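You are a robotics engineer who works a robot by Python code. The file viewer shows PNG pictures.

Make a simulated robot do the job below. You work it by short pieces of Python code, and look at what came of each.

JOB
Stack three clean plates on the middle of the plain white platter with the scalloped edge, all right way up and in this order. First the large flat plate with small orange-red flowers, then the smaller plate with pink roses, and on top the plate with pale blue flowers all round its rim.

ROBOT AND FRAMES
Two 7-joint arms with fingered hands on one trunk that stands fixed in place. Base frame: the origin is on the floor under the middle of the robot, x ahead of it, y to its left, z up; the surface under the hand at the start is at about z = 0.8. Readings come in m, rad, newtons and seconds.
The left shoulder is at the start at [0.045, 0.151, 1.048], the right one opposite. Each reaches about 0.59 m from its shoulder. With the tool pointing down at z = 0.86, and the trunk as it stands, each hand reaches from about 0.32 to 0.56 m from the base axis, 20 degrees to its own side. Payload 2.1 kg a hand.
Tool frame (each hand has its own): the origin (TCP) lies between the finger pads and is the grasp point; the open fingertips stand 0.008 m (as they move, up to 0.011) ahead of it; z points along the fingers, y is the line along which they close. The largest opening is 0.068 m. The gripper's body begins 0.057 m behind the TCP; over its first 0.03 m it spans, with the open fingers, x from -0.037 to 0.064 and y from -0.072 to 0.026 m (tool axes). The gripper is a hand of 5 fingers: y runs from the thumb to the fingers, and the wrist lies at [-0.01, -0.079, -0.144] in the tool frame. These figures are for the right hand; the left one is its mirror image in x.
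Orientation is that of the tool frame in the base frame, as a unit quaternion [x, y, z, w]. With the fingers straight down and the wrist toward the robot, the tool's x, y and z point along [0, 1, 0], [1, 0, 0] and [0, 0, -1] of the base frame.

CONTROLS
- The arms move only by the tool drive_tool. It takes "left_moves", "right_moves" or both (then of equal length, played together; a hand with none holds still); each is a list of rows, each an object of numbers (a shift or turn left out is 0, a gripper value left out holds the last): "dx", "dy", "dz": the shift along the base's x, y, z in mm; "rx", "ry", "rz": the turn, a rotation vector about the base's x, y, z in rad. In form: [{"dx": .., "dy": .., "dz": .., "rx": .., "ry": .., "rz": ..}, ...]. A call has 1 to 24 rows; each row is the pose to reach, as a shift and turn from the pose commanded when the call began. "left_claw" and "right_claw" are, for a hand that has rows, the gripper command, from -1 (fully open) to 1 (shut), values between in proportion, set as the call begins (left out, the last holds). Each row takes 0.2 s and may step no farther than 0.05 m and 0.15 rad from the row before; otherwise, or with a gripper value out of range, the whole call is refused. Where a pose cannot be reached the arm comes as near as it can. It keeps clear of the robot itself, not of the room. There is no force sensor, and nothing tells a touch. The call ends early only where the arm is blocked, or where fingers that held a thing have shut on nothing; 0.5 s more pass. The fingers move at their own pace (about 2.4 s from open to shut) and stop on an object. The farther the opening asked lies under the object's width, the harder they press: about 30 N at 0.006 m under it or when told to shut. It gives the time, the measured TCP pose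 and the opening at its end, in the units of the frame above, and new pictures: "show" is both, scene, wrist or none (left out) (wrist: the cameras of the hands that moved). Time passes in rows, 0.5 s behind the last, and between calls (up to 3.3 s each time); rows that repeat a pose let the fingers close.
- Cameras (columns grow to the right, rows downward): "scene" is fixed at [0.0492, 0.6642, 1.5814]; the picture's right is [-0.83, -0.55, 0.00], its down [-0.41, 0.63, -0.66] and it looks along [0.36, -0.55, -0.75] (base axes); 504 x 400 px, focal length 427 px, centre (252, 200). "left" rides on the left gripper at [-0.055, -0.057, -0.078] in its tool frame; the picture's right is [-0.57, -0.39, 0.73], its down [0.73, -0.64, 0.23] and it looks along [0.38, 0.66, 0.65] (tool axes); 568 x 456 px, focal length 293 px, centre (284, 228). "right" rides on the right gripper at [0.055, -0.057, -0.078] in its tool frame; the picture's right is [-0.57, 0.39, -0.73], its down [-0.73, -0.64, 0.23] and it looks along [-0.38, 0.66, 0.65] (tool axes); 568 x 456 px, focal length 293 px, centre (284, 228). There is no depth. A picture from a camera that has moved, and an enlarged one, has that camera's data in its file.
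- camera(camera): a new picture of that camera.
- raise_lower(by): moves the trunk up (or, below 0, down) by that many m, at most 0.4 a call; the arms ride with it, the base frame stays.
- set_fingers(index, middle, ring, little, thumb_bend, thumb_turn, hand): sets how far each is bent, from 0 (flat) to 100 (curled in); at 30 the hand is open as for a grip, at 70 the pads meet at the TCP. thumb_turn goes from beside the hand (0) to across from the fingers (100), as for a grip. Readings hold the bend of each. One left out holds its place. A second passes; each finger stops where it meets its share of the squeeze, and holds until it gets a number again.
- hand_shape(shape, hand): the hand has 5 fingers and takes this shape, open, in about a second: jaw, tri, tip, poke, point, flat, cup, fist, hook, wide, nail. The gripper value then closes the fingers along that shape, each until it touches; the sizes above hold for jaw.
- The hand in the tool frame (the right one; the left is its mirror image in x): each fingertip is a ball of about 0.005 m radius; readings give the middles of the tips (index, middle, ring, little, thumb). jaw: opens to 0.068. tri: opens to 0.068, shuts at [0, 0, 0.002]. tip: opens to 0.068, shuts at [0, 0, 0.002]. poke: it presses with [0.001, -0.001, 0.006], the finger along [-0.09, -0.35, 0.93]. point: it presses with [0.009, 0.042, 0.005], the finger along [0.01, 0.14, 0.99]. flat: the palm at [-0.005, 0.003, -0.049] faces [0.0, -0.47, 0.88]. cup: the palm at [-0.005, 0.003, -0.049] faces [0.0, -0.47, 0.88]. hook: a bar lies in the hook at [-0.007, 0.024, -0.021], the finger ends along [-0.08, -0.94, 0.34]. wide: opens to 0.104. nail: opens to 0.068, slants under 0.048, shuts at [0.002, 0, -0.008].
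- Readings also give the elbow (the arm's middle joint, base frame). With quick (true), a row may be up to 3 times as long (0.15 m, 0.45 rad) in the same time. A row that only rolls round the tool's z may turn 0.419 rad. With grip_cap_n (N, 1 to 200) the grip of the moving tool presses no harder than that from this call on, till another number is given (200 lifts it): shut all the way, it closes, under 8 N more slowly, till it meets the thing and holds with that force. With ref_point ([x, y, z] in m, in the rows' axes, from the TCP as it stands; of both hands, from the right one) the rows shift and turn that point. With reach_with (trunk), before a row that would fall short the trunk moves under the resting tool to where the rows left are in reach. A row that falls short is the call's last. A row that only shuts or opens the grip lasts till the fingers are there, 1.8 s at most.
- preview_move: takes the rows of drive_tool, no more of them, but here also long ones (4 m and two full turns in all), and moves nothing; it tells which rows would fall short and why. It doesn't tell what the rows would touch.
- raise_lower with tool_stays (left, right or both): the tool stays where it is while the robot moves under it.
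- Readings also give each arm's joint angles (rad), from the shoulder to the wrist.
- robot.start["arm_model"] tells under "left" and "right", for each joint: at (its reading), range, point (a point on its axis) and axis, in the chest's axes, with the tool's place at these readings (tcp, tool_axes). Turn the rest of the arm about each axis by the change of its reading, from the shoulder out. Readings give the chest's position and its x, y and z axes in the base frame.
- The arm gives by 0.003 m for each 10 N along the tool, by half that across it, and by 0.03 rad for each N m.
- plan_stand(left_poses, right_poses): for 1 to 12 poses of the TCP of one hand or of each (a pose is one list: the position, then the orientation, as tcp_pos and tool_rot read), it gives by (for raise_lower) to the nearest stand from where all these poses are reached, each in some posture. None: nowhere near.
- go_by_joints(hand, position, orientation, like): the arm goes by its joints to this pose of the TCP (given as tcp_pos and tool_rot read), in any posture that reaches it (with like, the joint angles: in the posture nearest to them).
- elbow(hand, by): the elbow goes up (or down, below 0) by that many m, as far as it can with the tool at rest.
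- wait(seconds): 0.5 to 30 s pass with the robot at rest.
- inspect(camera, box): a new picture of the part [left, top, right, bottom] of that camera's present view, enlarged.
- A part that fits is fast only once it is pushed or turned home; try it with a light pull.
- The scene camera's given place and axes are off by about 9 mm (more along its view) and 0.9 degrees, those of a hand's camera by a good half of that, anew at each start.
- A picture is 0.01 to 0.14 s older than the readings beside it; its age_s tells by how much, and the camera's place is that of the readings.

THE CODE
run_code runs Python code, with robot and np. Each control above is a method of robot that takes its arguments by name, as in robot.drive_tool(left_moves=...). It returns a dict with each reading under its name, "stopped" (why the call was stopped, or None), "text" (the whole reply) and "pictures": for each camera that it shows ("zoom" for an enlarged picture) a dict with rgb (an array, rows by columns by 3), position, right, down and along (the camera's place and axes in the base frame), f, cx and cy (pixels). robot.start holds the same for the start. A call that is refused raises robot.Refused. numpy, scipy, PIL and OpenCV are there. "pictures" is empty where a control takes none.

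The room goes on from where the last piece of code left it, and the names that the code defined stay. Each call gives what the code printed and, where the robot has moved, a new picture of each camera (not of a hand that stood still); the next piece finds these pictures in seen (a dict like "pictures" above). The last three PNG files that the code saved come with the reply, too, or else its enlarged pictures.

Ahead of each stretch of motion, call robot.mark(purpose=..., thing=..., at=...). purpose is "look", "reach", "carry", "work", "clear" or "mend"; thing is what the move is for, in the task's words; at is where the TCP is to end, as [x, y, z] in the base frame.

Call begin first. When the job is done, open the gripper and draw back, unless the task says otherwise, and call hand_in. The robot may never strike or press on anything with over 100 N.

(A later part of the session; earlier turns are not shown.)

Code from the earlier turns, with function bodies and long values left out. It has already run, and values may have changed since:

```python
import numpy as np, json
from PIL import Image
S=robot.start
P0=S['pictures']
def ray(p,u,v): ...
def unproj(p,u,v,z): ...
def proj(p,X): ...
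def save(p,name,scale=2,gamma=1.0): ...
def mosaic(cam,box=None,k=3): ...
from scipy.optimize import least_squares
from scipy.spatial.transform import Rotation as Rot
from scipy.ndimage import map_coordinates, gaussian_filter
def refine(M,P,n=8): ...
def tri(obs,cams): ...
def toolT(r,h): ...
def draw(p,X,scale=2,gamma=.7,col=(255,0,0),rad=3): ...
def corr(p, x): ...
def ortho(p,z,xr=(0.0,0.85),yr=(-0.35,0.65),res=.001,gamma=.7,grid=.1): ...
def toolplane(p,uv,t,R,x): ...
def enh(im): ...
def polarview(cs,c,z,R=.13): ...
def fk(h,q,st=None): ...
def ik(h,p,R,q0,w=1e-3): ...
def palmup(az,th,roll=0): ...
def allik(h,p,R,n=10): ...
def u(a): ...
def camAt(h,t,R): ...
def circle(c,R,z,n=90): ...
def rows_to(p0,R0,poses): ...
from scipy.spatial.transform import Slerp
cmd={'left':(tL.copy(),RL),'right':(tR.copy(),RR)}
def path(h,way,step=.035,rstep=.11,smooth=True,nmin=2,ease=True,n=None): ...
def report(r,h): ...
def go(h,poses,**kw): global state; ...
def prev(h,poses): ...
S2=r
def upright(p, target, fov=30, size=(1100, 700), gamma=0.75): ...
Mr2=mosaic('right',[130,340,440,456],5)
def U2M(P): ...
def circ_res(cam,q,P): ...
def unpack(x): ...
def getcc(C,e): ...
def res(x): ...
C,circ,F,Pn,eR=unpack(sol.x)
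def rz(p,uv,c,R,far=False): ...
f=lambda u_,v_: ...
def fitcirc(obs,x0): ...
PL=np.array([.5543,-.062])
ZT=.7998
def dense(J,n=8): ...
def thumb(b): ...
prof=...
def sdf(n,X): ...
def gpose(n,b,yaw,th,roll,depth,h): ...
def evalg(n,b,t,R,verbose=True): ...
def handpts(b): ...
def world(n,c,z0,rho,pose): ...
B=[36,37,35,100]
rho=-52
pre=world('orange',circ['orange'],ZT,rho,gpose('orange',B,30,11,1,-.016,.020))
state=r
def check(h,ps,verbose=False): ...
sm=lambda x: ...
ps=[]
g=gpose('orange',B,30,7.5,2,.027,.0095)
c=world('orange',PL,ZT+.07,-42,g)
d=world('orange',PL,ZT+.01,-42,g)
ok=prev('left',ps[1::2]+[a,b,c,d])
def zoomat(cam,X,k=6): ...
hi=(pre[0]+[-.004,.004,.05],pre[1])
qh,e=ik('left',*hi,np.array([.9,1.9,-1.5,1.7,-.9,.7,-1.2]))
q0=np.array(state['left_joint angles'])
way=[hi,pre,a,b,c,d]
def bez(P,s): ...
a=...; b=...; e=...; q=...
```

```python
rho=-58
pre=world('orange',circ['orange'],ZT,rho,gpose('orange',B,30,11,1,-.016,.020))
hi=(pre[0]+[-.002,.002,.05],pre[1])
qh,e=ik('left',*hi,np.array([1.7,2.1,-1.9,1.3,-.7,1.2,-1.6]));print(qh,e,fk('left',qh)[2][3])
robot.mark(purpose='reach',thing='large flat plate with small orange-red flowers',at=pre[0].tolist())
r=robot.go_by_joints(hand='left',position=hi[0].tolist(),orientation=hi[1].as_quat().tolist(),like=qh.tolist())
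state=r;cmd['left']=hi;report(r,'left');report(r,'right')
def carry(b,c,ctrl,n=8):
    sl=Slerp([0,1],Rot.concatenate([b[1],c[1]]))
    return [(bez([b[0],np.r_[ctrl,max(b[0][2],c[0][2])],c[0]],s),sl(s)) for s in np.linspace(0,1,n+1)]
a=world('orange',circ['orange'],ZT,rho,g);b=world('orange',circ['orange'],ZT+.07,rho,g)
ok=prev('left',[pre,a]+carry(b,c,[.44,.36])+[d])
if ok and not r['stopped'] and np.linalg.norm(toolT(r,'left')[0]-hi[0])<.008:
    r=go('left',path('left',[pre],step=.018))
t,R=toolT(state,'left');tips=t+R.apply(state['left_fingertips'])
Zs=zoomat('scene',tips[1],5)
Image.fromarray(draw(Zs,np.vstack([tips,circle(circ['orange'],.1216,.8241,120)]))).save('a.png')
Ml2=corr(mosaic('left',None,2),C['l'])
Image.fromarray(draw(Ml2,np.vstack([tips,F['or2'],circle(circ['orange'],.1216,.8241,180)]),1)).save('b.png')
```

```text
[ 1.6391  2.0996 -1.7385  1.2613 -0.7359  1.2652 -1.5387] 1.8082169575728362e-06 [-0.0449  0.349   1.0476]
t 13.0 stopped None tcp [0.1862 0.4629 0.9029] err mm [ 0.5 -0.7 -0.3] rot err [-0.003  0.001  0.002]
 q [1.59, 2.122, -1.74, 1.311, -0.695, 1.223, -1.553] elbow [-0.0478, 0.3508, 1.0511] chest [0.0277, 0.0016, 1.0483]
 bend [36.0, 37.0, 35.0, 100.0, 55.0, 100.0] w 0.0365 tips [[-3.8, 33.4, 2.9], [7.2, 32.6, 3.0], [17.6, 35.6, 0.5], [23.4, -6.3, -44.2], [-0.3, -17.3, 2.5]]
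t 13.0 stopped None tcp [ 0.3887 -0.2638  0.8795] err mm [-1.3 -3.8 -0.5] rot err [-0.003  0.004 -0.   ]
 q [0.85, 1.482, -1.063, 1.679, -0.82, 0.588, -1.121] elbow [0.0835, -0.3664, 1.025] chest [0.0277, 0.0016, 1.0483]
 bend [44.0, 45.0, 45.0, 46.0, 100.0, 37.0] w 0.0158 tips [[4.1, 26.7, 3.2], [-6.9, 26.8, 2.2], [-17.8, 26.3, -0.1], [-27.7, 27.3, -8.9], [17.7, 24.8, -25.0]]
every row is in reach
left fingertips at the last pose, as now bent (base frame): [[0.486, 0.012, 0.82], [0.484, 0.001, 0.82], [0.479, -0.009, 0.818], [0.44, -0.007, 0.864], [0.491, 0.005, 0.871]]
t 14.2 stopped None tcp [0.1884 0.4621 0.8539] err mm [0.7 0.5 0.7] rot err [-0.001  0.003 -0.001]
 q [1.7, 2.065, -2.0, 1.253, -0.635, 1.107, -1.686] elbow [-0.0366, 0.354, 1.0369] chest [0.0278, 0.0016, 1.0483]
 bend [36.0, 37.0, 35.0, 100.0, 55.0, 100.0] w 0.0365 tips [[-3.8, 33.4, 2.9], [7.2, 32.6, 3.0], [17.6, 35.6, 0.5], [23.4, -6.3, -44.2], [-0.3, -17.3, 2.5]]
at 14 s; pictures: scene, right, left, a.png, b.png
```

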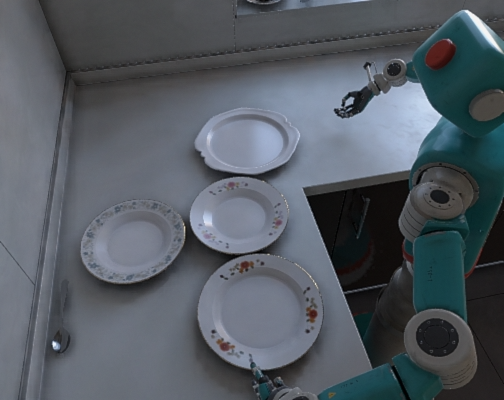

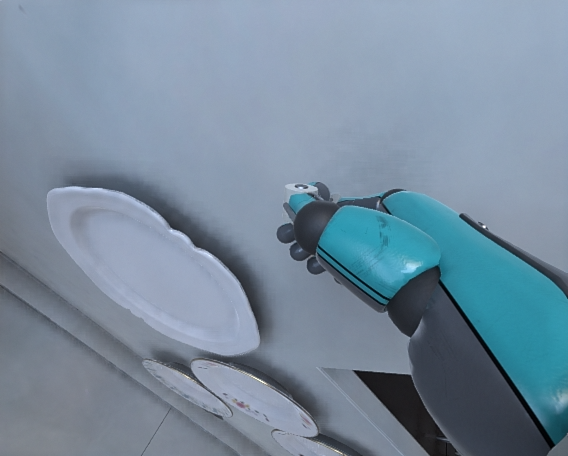

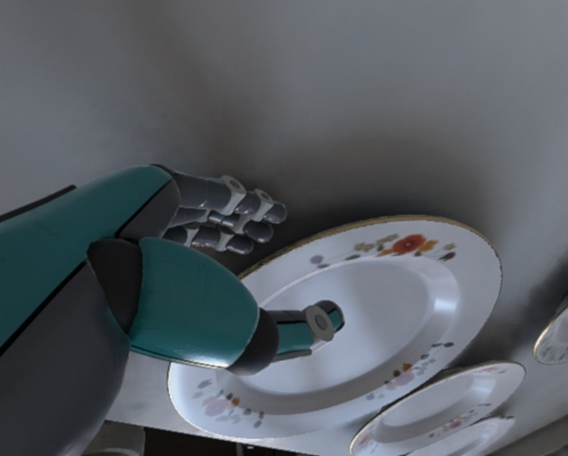

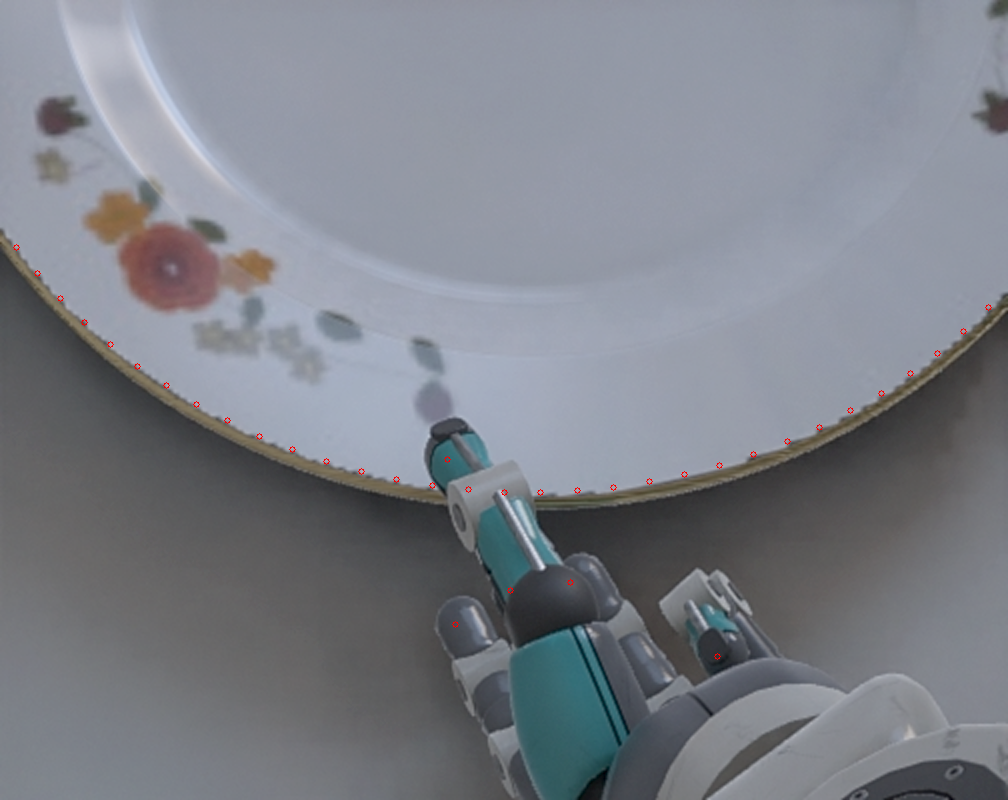

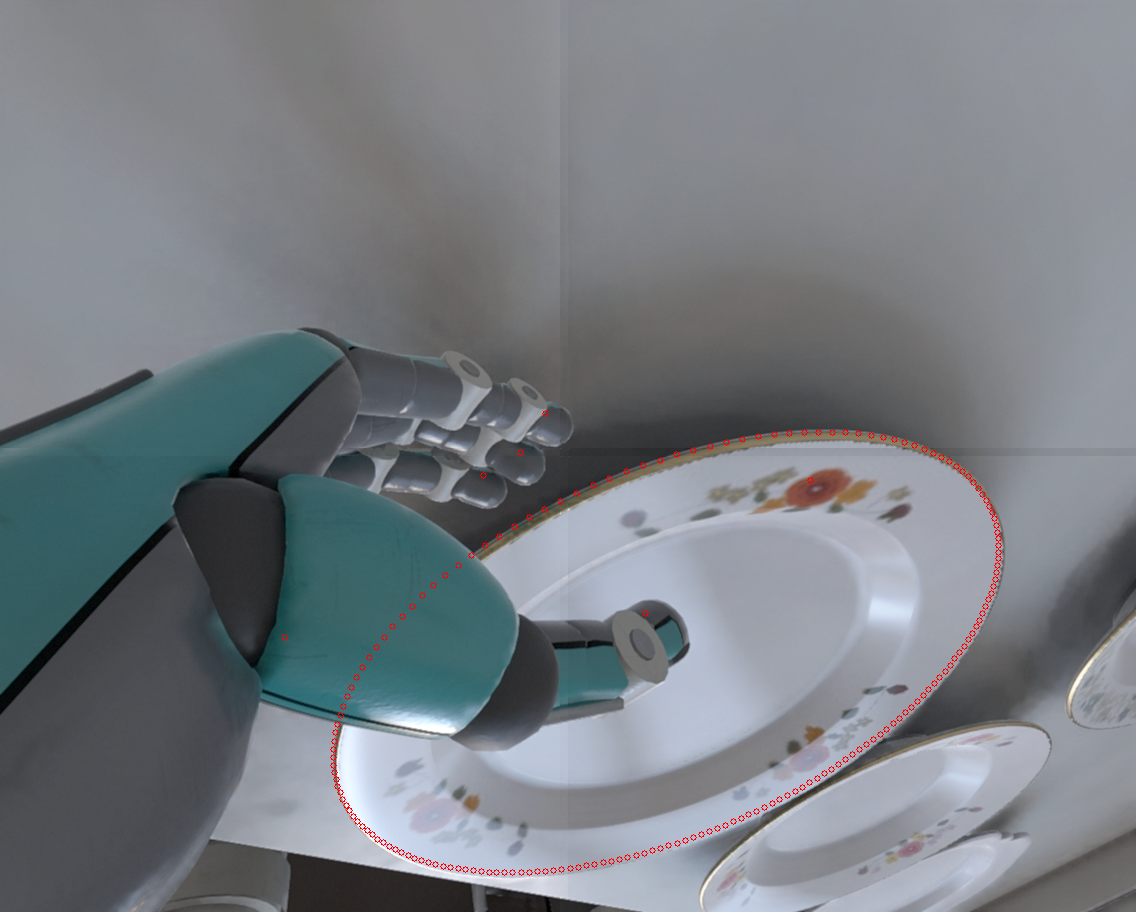

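```python
for st,pp in((S,P0['left']),(state,seen['left']),(state,robot.camera(camera='left')['pictures']['left'])):
    t,R=toolT(st,'left');print(R.inv().apply(pp['position']-t),R.inv().apply(pp['right']),R.inv().apply(pp['along']))
for st,pp in((S,P0['right']),(S2,Mr2),(state,seen['right'])):
    t,R=toolT(st,'right');print(R.inv().apply(pp['position']-t),R.inv().apply(pp['right']),R.inv().apply(pp['along']))
def mount(p,h='left',st=None):
    q=dict(p);c_=camAt(h,*toolT(st or state,h))
    for k in('position','right','down','along'): q[k]=c_[k]
    return q
t,R=toolT(state,'left')
Ml2=mount(Ml2)
Image.fromarray(draw(Ml2,np.vstack([tips,F['or2'],circle(circ['orange'],.1216,.8241,180)]),1)).save('b.png')
```

```text
[-0.0553 -0.0561 -0.0792] [-0.5666 -0.3878  0.7271] [0.3779 0.6619 0.6474]
[-0.0538 -0.0585 -0.0772] [-0.5671 -0.3854  0.7279] [0.3771 0.6643 0.6455]
[-0.0538 -0.0585 -0.0772] [-0.5671 -0.3854  0.7279] [0.3771 0.6643 0.6455]
[ 0.0537 -0.0557 -0.0771] [-0.5689  0.3871 -0.7256] [-0.3756  0.6625  0.648 ]
[ 0.0539 -0.0559 -0.0777] [-0.5666  0.3871 -0.7274] [-0.3762  0.6639  0.6463]
[ 0.0541 -0.0559 -0.0775] [-0.5645  0.3871 -0.729 ] [-0.3775  0.6643  0.6451]
at 14 s; pictures: b.png
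```

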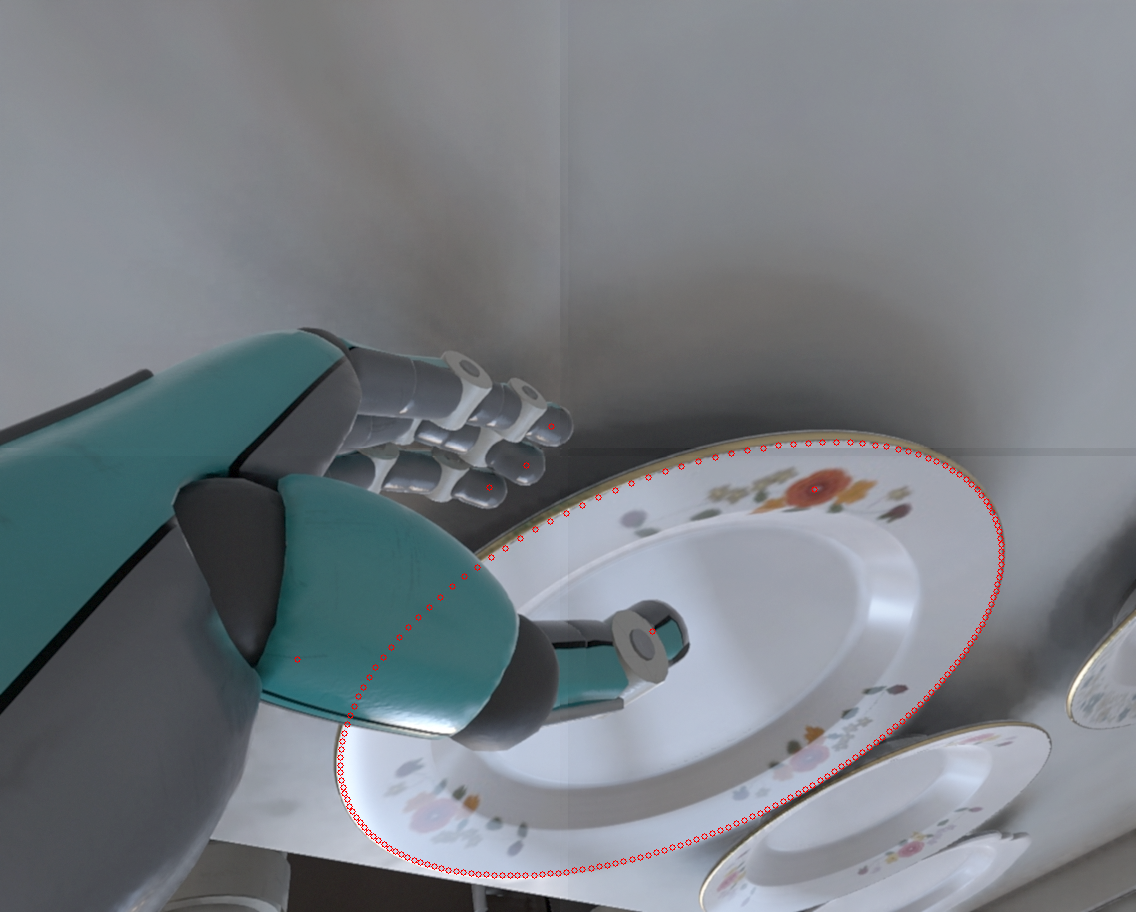

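```python
off=np.array([-.0005,-.0004,-.0005])
def W(n,c,z0,rho,*a):
    t,R=world(n,c,z0,rho,gpose(n,B,*a));return t+off,R
co=circ['orange']
way=[W('orange',co,ZT,rho,30,11,1,-.009,.0098),W('orange',co,ZT,rho,30,11,1,.004,.0083),W('orange',co,ZT,rho,30,11,1,.0255,.008),W('orange',co,ZT,rho,30,7.5,2,.0265,.0093)]
evalg('orange',B,*gpose('orange',B,30,11,1,.0255,.008));evalg('orange',B,*gpose('orange',B,30,7.5,2,.0265,.0093))
ps=path('left',way,step=.007,rstep=.04);print(len(ps))
robot.mark(purpose='reach',thing='large flat plate with small orange-red flowers',at=way[-1][0].tolist())
r=go('left',ps)
def look(n=None,X=None,k=5):
    global Zs,Zl,Zr
    t,R=toolT(state,'left');tips=t+R.apply(state['left_fingertips'])
    XX=[tips]+([circle(circ[n],circ[n][3],circ[n][2],120)] if n else [])+([X] if X is not None else [])
    XX=np.vstack(XX)
    Zs=zoomat('scene',tips[1],k);Image.fromarray(draw(Zs,XX)).save('a.png')
    Zl=mount(robot.inspect(camera='left',box=[150,120,420,337])['pictures']['zoom']);Image.fromarray(draw(Zl,XX)).save('b.png')
    Zr=zoomat('right',tips[1]+[0,0,.01],6);Zr=upright(Zr,tips[1]+[0,0,.01],15,(900,650),1);Image.fromarray(draw(Zr,XX,1)).save('c.png')
look('orange',[F['or2']])
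```

```text
{'table': [2.9, 0.3, 1.5, 29.1], 'plate': [0.2, 0.2, -0.0, 8.6], 'tipgap': [2.0, 0.2, -0.0, 24.4], 'tipdepth': [19.0, 25.5, 27.7, -8.3], 'thumb_b': 89.8, 'thumbdepth': 8.4, 'u': [12.0, 18.5, 21.8, -6.9], 'v': [4.7, -4.5, -15.4, -46.5]}
{'table': [4.4, 0.9, 1.8, 26.8], 'plate': [-0.1, -1.4, -1.3, 7.4], 'tipgap': [0.3, -1.4, -1.3, 23.1], 'tipdepth': [20.0, 26.5, 28.7, -9.9], 'thumb_b': 90.8, 'thumbdepth': 7.7, 'u': [13.8, 20.2, 23.5, -7.5], 'v': [5.7, -3.6, -14.5, -47.3]}
11
t 16.9 stopped None tcp [0.207  0.4264 0.8424] err mm [-0.6  0.8  0.2] rot err [0.004 0.005 0.001]
 q [1.717, 2.11, -2.068, 1.485, -0.627, 0.909, -1.656] elbow [-0.0479, 0.3493, 1.0318] chest [0.0266, -0.0011, 1.0492]
 bend [36.0, 35.0, 35.0, 100.0, 55.0, 100.0] w 0.0367 tips [[-3.8, 33.4, 2.9], [7.0, 33.5, 3.4], [17.6, 35.6, 0.5], [23.4, -6.3, -44.2], [-0.3, -17.3, 2.5]]
at 17 s; pictures: scene, right, left, a.png, b.png, c.png
```

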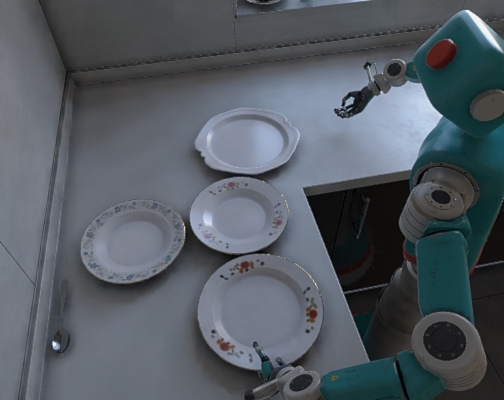

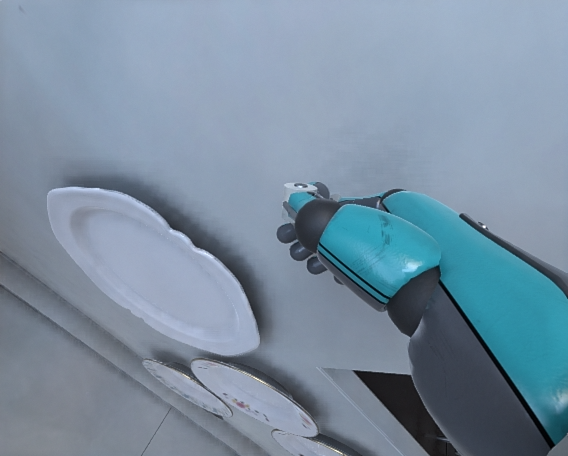

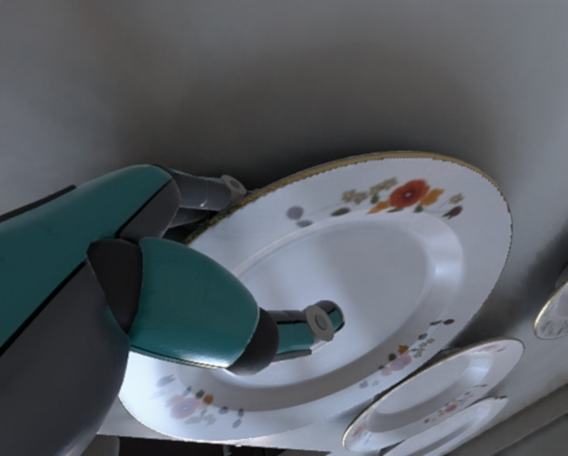

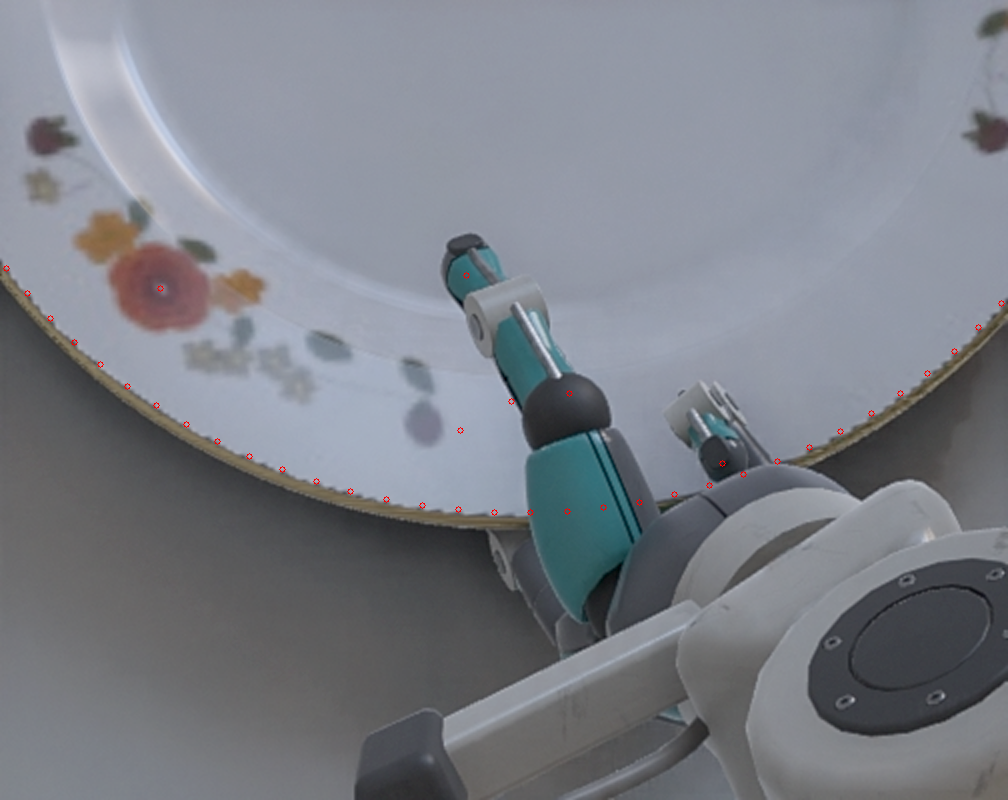

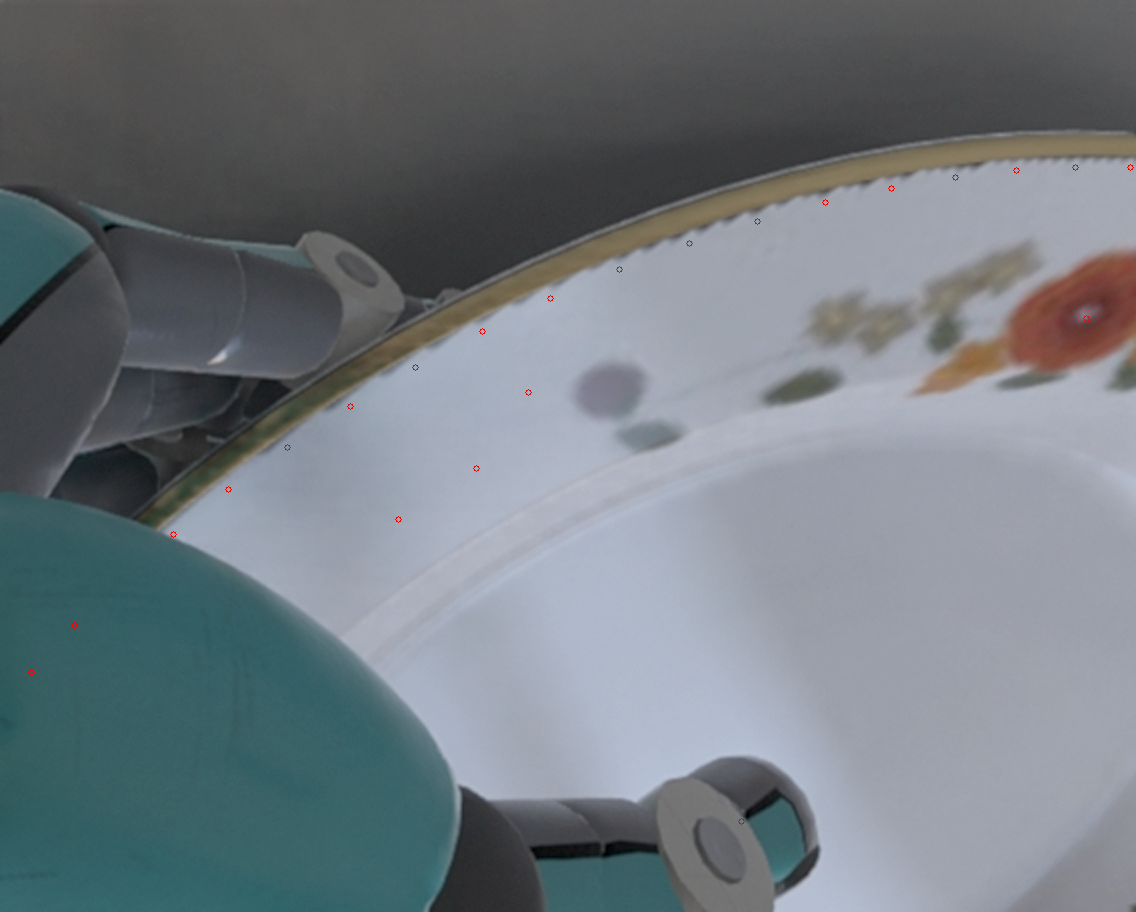

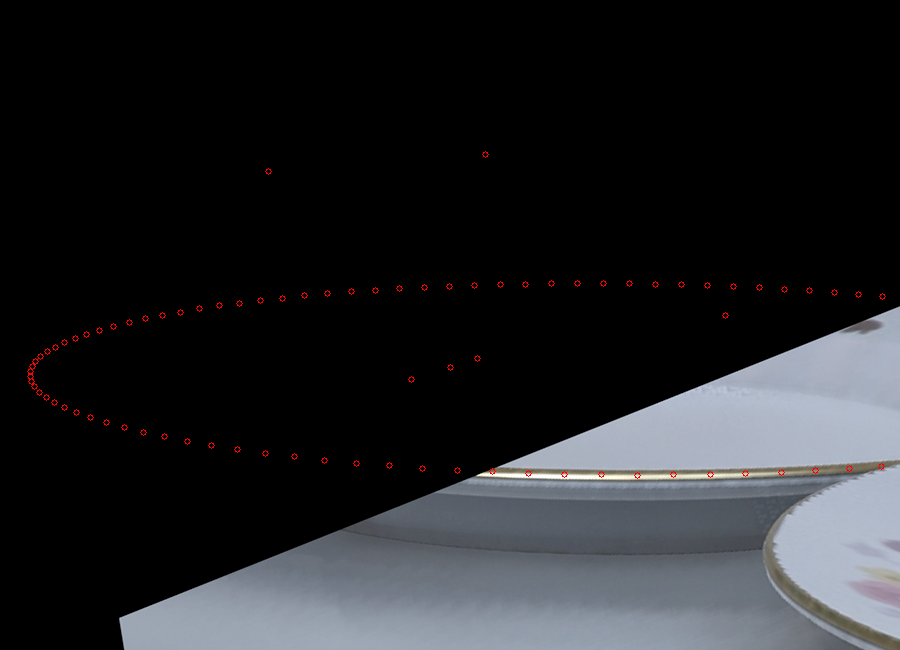

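```python
r=robot.set_fingers(hand='left',index=45,middle=47,ring=43,thumb_bend=95)
state=r;report(r,'left')
look('orange',[F['or2']])
```

```text
t 18.3 stopped None tcp [0.2072 0.4264 0.8409] err mm [-0.4  0.8 -1.3] rot err [ 0.008  0.001 -0.002]
 q [1.726, 2.114, -2.077, 1.484, -0.625, 0.904, -1.669] elbow [-0.0485, 0.3501, 1.0323] chest [0.028, 0.0016, 1.049]
 bend [44.0, 43.0, 43.0, 100.0, 99.0, 70.0] w 0.0047 tips [[-3.8, 25.3, 2.7], [7.5, 28.2, 3.6], [17.9, 27.6, -0.4], [23.4, -6.3, -44.2], [-9.0, 14.6, -12.3]]
at 18 s; pictures: scene, right, left, a.png, b.png, c.png
```

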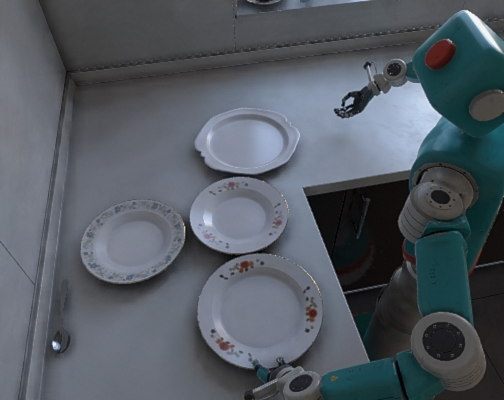

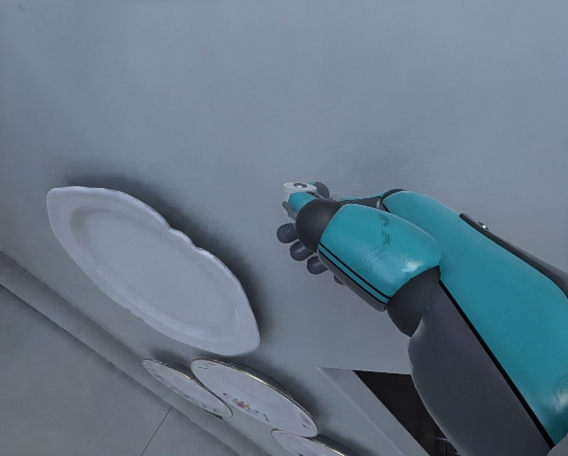

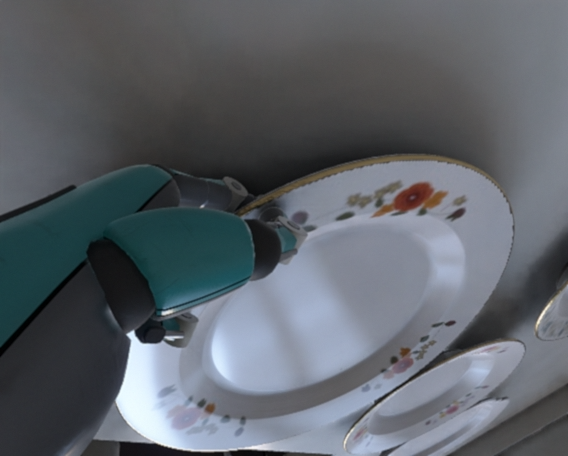

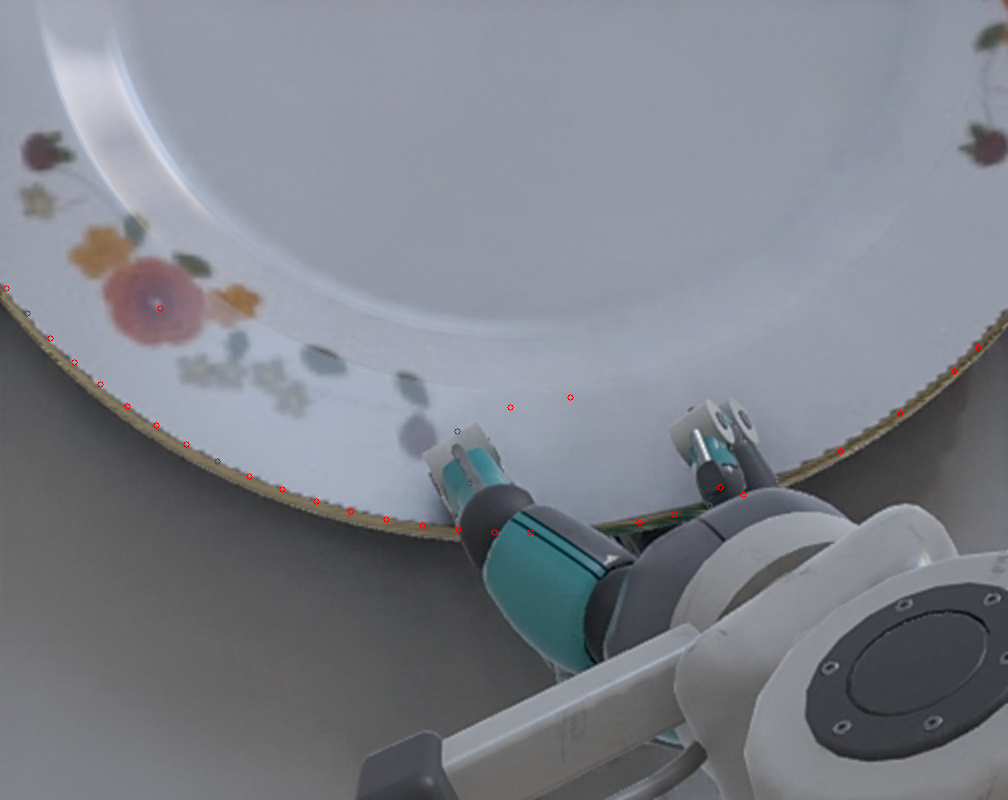

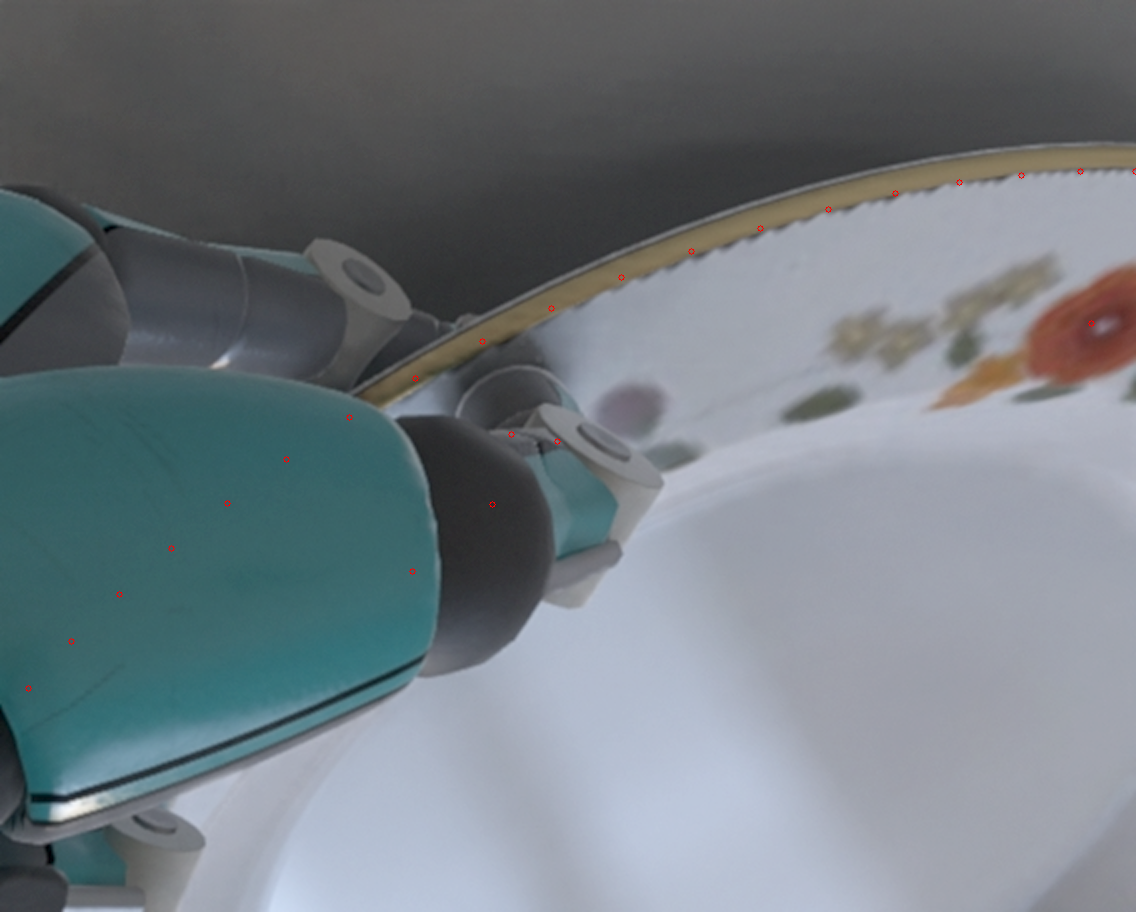

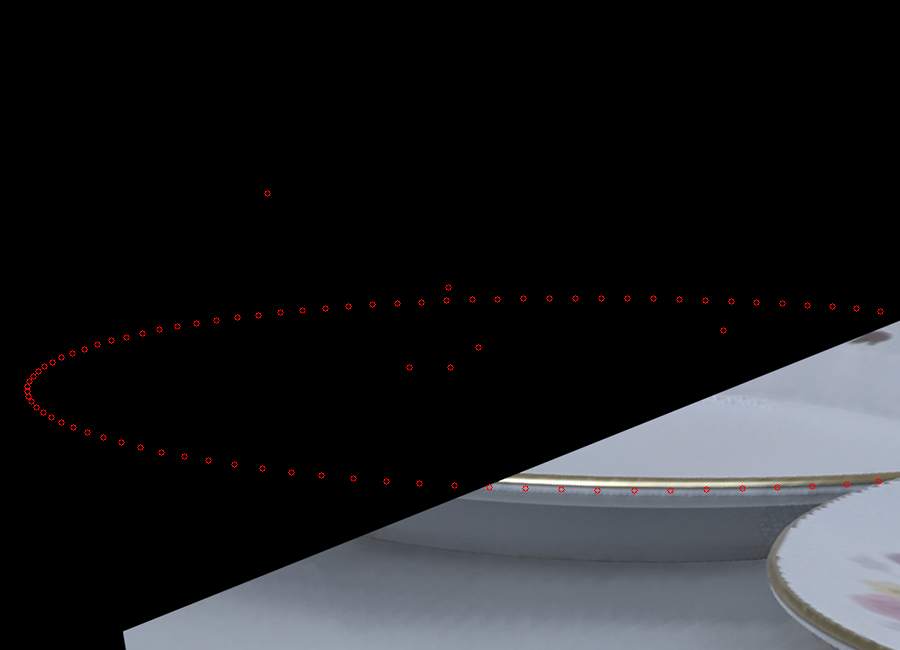

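```python
robot.mark(purpose='carry',thing='large flat plate with small orange-red flowers',at=d[0].tolist())
p0,R0=cmd['left']
r=go('left',path('left',[(p0+[0,0,.012],R0)],n=4));report(r,'right')
look('orange',[F['or2']])
Mq=corr(mosaic('right',[230,380,400,456],5),C['r']+np.r_[0,0,0,eR])
Image.fromarray(draw(upright(Mq,[.28,.3,.83],25,(1100,500)),circle(co,co[3],co[2]),1,1,rad=1)).save('c.png')
```

```text
t 19.6 stopped None tcp [0.2083 0.4256 0.8541] err mm [ 0.7  0.  -0.1] rot err [-0.005  0.003 -0.002]
 q [1.684, 2.124, -2.007, 1.504, -0.632, 0.937, -1.627] elbow [-0.0503, 0.3491, 1.0351] chest [0.0281, 0.0017, 1.049]
 bend [41.0, 39.0, 38.0, 100.0, 100.0, 67.0] w 0.0056 tips [[-5.4, 29.6, 2.3], [5.9, 30.8, 2.2], [17.4, 33.4, 0.1], [26.9, -5.8, -44.4], [-10.8, 16.7, -14.3]]
t 19.6 stopped None tcp [ 0.3886 -0.2622  0.8781] err mm [-1.4 -2.2 -1.9] rot err [-0.003  0.004 -0.003]
 q [0.85, 1.484, -1.063, 1.681, -0.82, 0.588, -1.121] elbow [0.0835, -0.364, 1.0254] chest [0.0281, 0.0017, 1.049]
 bend [44.0, 45.0, 45.0, 46.0, 100.0, 37.0] w 0.0158 tips [[4.1, 26.7, 3.2], [-6.9, 26.8, 2.2], [-17.8, 26.3, -0.1], [-27.7, 27.3, -8.9], [17.7, 24.8, -25.0]]
at 20 s; pictures: scene, left, a.png, b.png, c.png
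```

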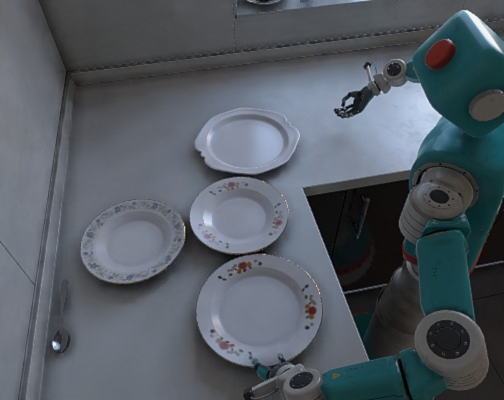

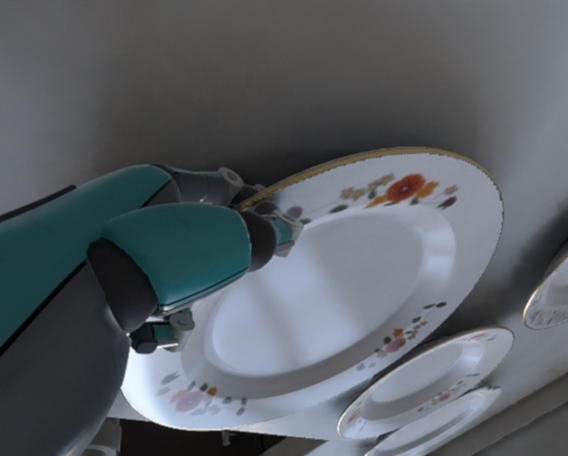

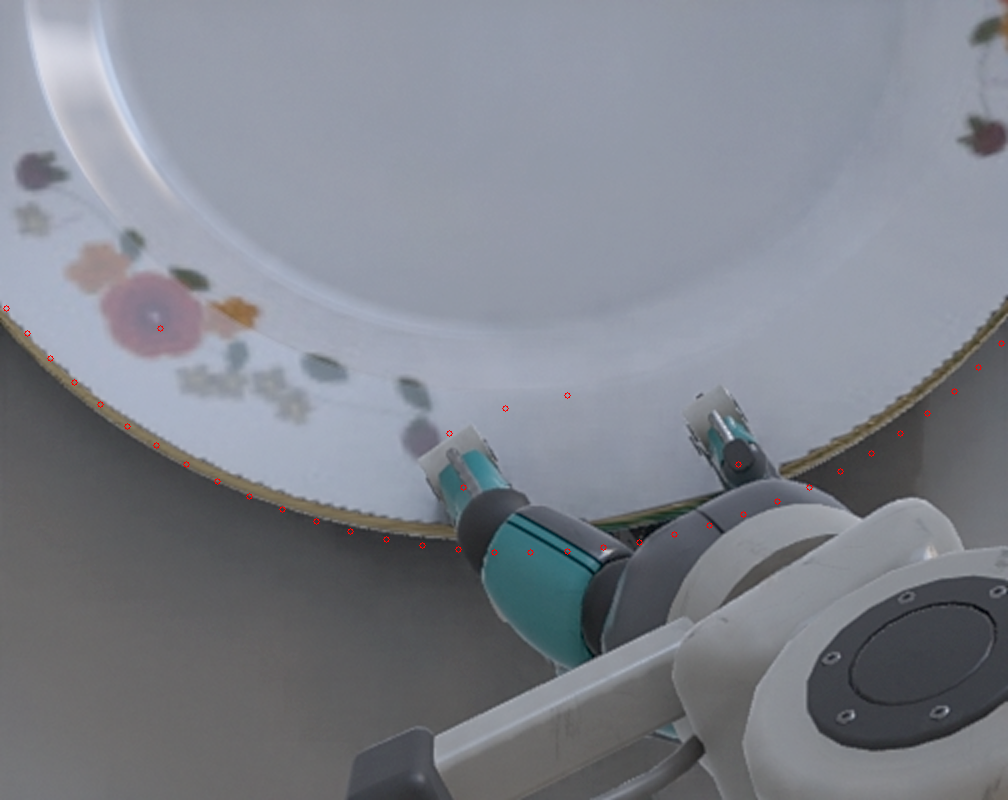

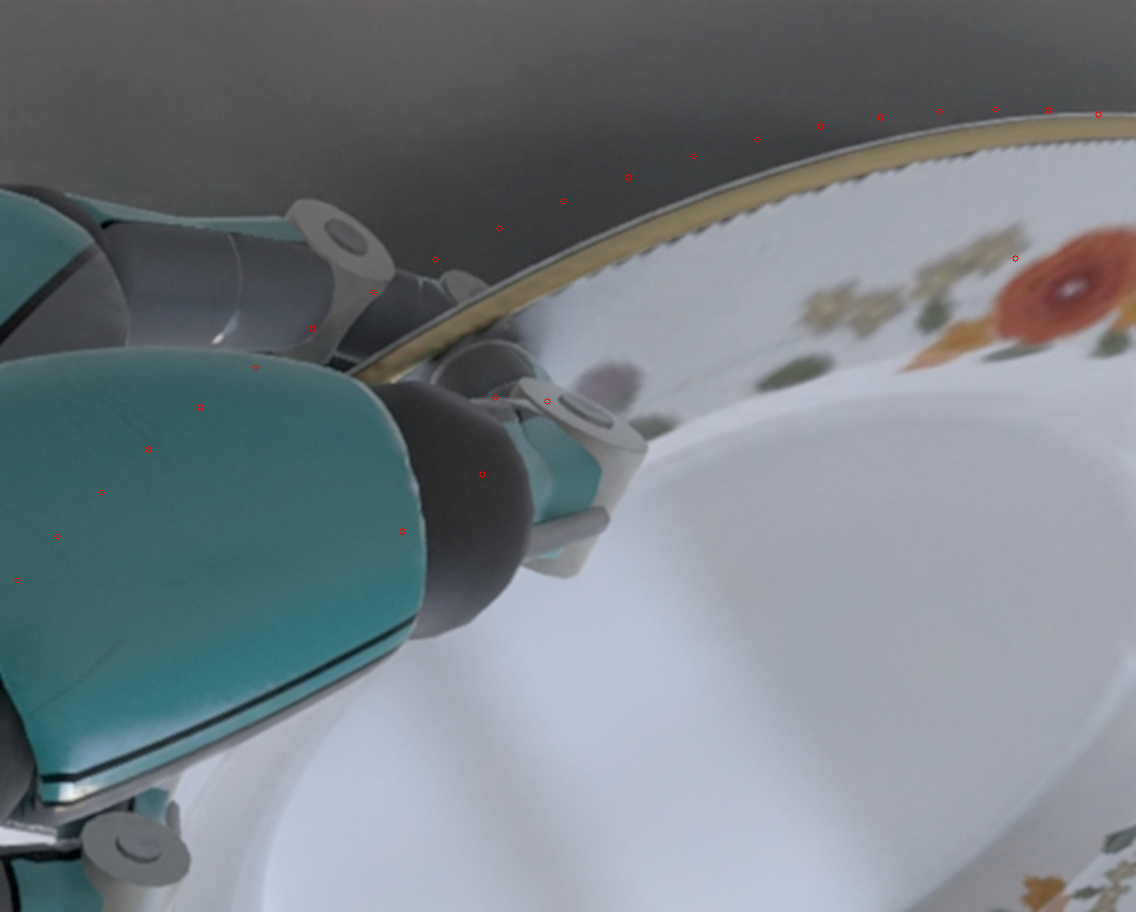

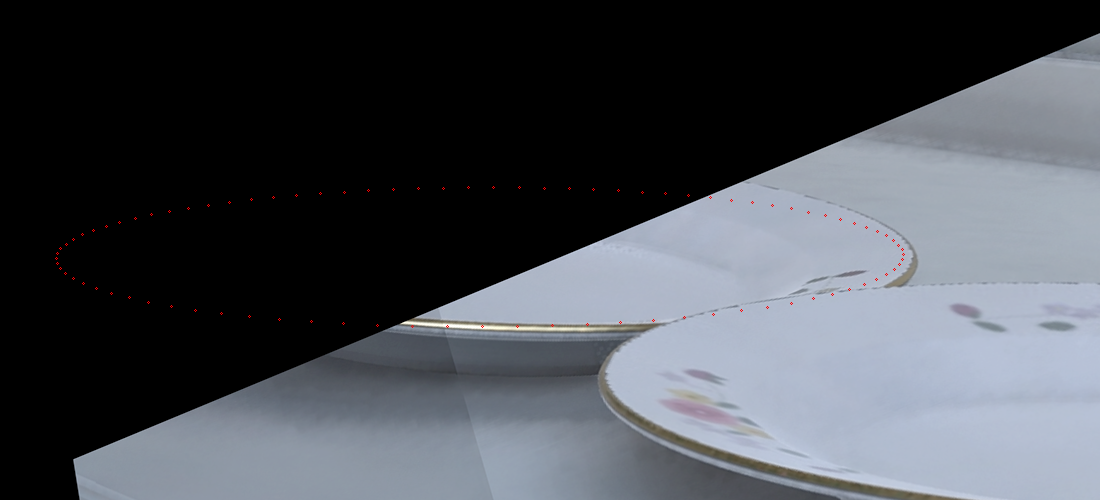

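```python
RG={'orange':.1222,'rose':.1143,'blue':.1143}; HG={'orange':.0241,'rose':.0261,'blue':.0261}
def ring3(x,R,a):
    return x[:3]+Rot.from_rotvec([x[3],x[4],0]).apply(np.c_[R*np.cos(a),R*np.sin(a),np.zeros(len(a))])
def grab(cam,X,k):
    base=robot.camera(camera=cam)['pictures'][cam];H,W_=base['rgb'].shape[:2]
    fix=(lambda z:corr(z,C['s'])) if cam=='scene' else (lambda z:mount(z)) if cam=='left' else (lambda z:corr(z,C['r']+np.r_[0,0,0,eR]))
    b=fix(base);X=X[(X-b['position'])@b['along']>.02];uv=proj(b,X)
    l,t=np.clip(uv.min(0)-12,0,[W_,H]).astype(int);r_,bt=np.clip(uv.max(0)+12,0,[W_,H]).astype(int)
    if r_-l<20 or bt-t<20: return None
    return fix(mosaic(cam,[int(l),int(t),int(r_),int(bt)],k))
def goldpts(p,x,R,win):
    g=gaussian_filter(p['rgb'].astype(float),(1,1,0));sc_=np.log(((g[...,0]+g[...,1])/2+8)/(g[...,2]+8))
    a=np.linspace(0,2*np.pi,90,endpoint=False);out=[];H,W_=sc_.shape
    for a0 in a:
        X=ring3(x,R,a0+np.linspace(-.025,.025,7));dist=(X[3]-p['position'])@p['along']
        if dist<.03: continue
        uv=proj(p,X);d=uv[-1]-uv[0];d/=np.linalg.norm(d);nn=np.array([-d[1],d[0]])
        w=max(6,win*p['f']/dist);s=np.arange(-w,w,.5);P=uv[None]+s[:,None,None]*nn
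        if P[...,0].min()<2 or P[...,1].min()<2 or P[...,0].max()>W_-3 or P[...,1].max()>H-3: continue
        pr=map_coordinates(sc_,[P[...,1]-.5,P[...,0]-.5],order=1).mean(1);i=np.argmax(pr)
        if 2<i<len(s)-3 and pr[i]-max(pr[:i].min(),pr[i:].min())>.07:
            th=pr[i]-.5*(pr[i]-max(pr[:i].min(),pr[i:].min()));j=k=i
            while j>0 and pr[j]>th:j-=1
            while k<len(s)-1 and pr[k]>th:k+=1
            out.append(uv[3]+nn*(s[j]+s[k])/2)
    return np.array(out).reshape(-1,2)
def ringres(p,x,R,P):
    X=ring3(x,R,np.linspace(0,2*np.pi,361));uv=proj(p,X)
    i=np.argmin(((uv[None,:-1]-P[:,None])**2).sum(2),1);d=uv[i+1]-uv[i];d/=np.linalg.norm(d,axis=1)[:,None];e=P-uv[i]
    return (d[:,0]*e[:,1]-d[:,1]*e[:,0])*((X[i]-p['position'])@p['along'])/p['f']*1000
def fitplate(n,x0,use=('scene','left','right'),wins=(.008,.004,.003),pics=None):
    x=np.array(x0,float);R=RG[n];A=np.linspace(0,2*np.pi,120)
    if pics is None:
        pics={c:grab(c,ring3(x,R+.012,A),{'scene':4,'left':2,'right':4}[c]) for c in('scene','left','right')};pics={c:p for c,p in pics.items() if p}
    for win in wins:
        G={c:goldpts(p,x,R,win) for c,p in pics.items() if c in use}
        s=least_squares(lambda y:np.concatenate([ringres(pics[c],y,R,G[c]) for c in G if len(G[c])]),x,loss='cauchy',f_scale=win*250,x_scale=[.01,.01,.01,.1,.1]);x=s.x
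    nrm=Rot.from_rotvec([x[3],x[4],0]).apply([0,0,1])
    print(n,'rim centre',x[:3],'tilt %.1f deg, down toward az %.0f'%(np.degrees(np.arccos(nrm[2])),np.degrees(np.arctan2(nrm[1],nrm[0]))),'foot low z %.4f'%(x[2]-HG[n]*nrm[2]-prof[n][1,0]*np.hypot(*nrm[:2])),{c:(len(G[c]),np.median(abs(ringres(pics[c],x,R,G[c]))).round(2)) for c in G if len(G[c])})
    ims=[]
    for c,p in pics.items():
        q=upright(p,x[:3],np.degrees(2*np.arctan(.17/np.linalg.norm(x[:3]-p['position']))),(1100,480),1) if c=='right' else p
        ims.append(draw(q,ring3(x,R,A),1,rad=1))
    for im,nm in zip(ims,'abc'): Image.fromarray(im).save(nm+'.png')
    global lastpics;lastpics=pics
    return x
def platepose(n,x):
    Rp=Rot.from_rotvec([x[3],x[4],0]);return x[:3]-Rp.apply([0,0,HG[n]]),Rp
def inhand(n,x):
    tp,Rp=platepose(n,x);t,R=toolT(state,'left');T=Rp.inv().apply(t+R.apply(state['left_fingertips'])-tp)
    e=-T[4,:2]/np.linalg.norm(T[4,:2]);v=np.array([-e[1],e[0]])
    print(' tips depth',((RG[n]-np.hypot(T[:,0],T[:,1]))*1000).round(1),'gap',((sdf(n,T)-.005)*1000).round(1),'u',(((T[:3,:2]-T[4,:2])@e+.0027)*1000).round(1),'v',(((T[:3,:2]-T[4,:2])@v)*1000).round(1))
    print(' in tool: centre',R.inv().apply(x[:3]-t),'normal',R.inv().apply(Rp.apply([0,0,1])))
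xo=fitplate('orange',[.257,.342,.828,.04,.04]);inhand('orange',xo)
```

```text
orange rim centre [0.2563 0.3423 0.8294] tilt 3.5 deg, down toward az -34 foot low z 0.8007 {'scene': (83, np.float64(0.31)), 'left': (26, np.float64(0.3)), 'right': (10, np.float64(0.66))}
 tips depth [21.7 27.5 30.3 -6.9  5.9] gap [-4.3 -4.5 -3.7 22.9 -0.5] u [18.7 24.5 28.6] v [  4.   -5.6 -16.5]
 in tool: centre [0.0511 0.0124 0.0842] normal [-0.0225 -0.9972 -0.0709]
at 20 s; pictures: a.png, b.png, c.png
```

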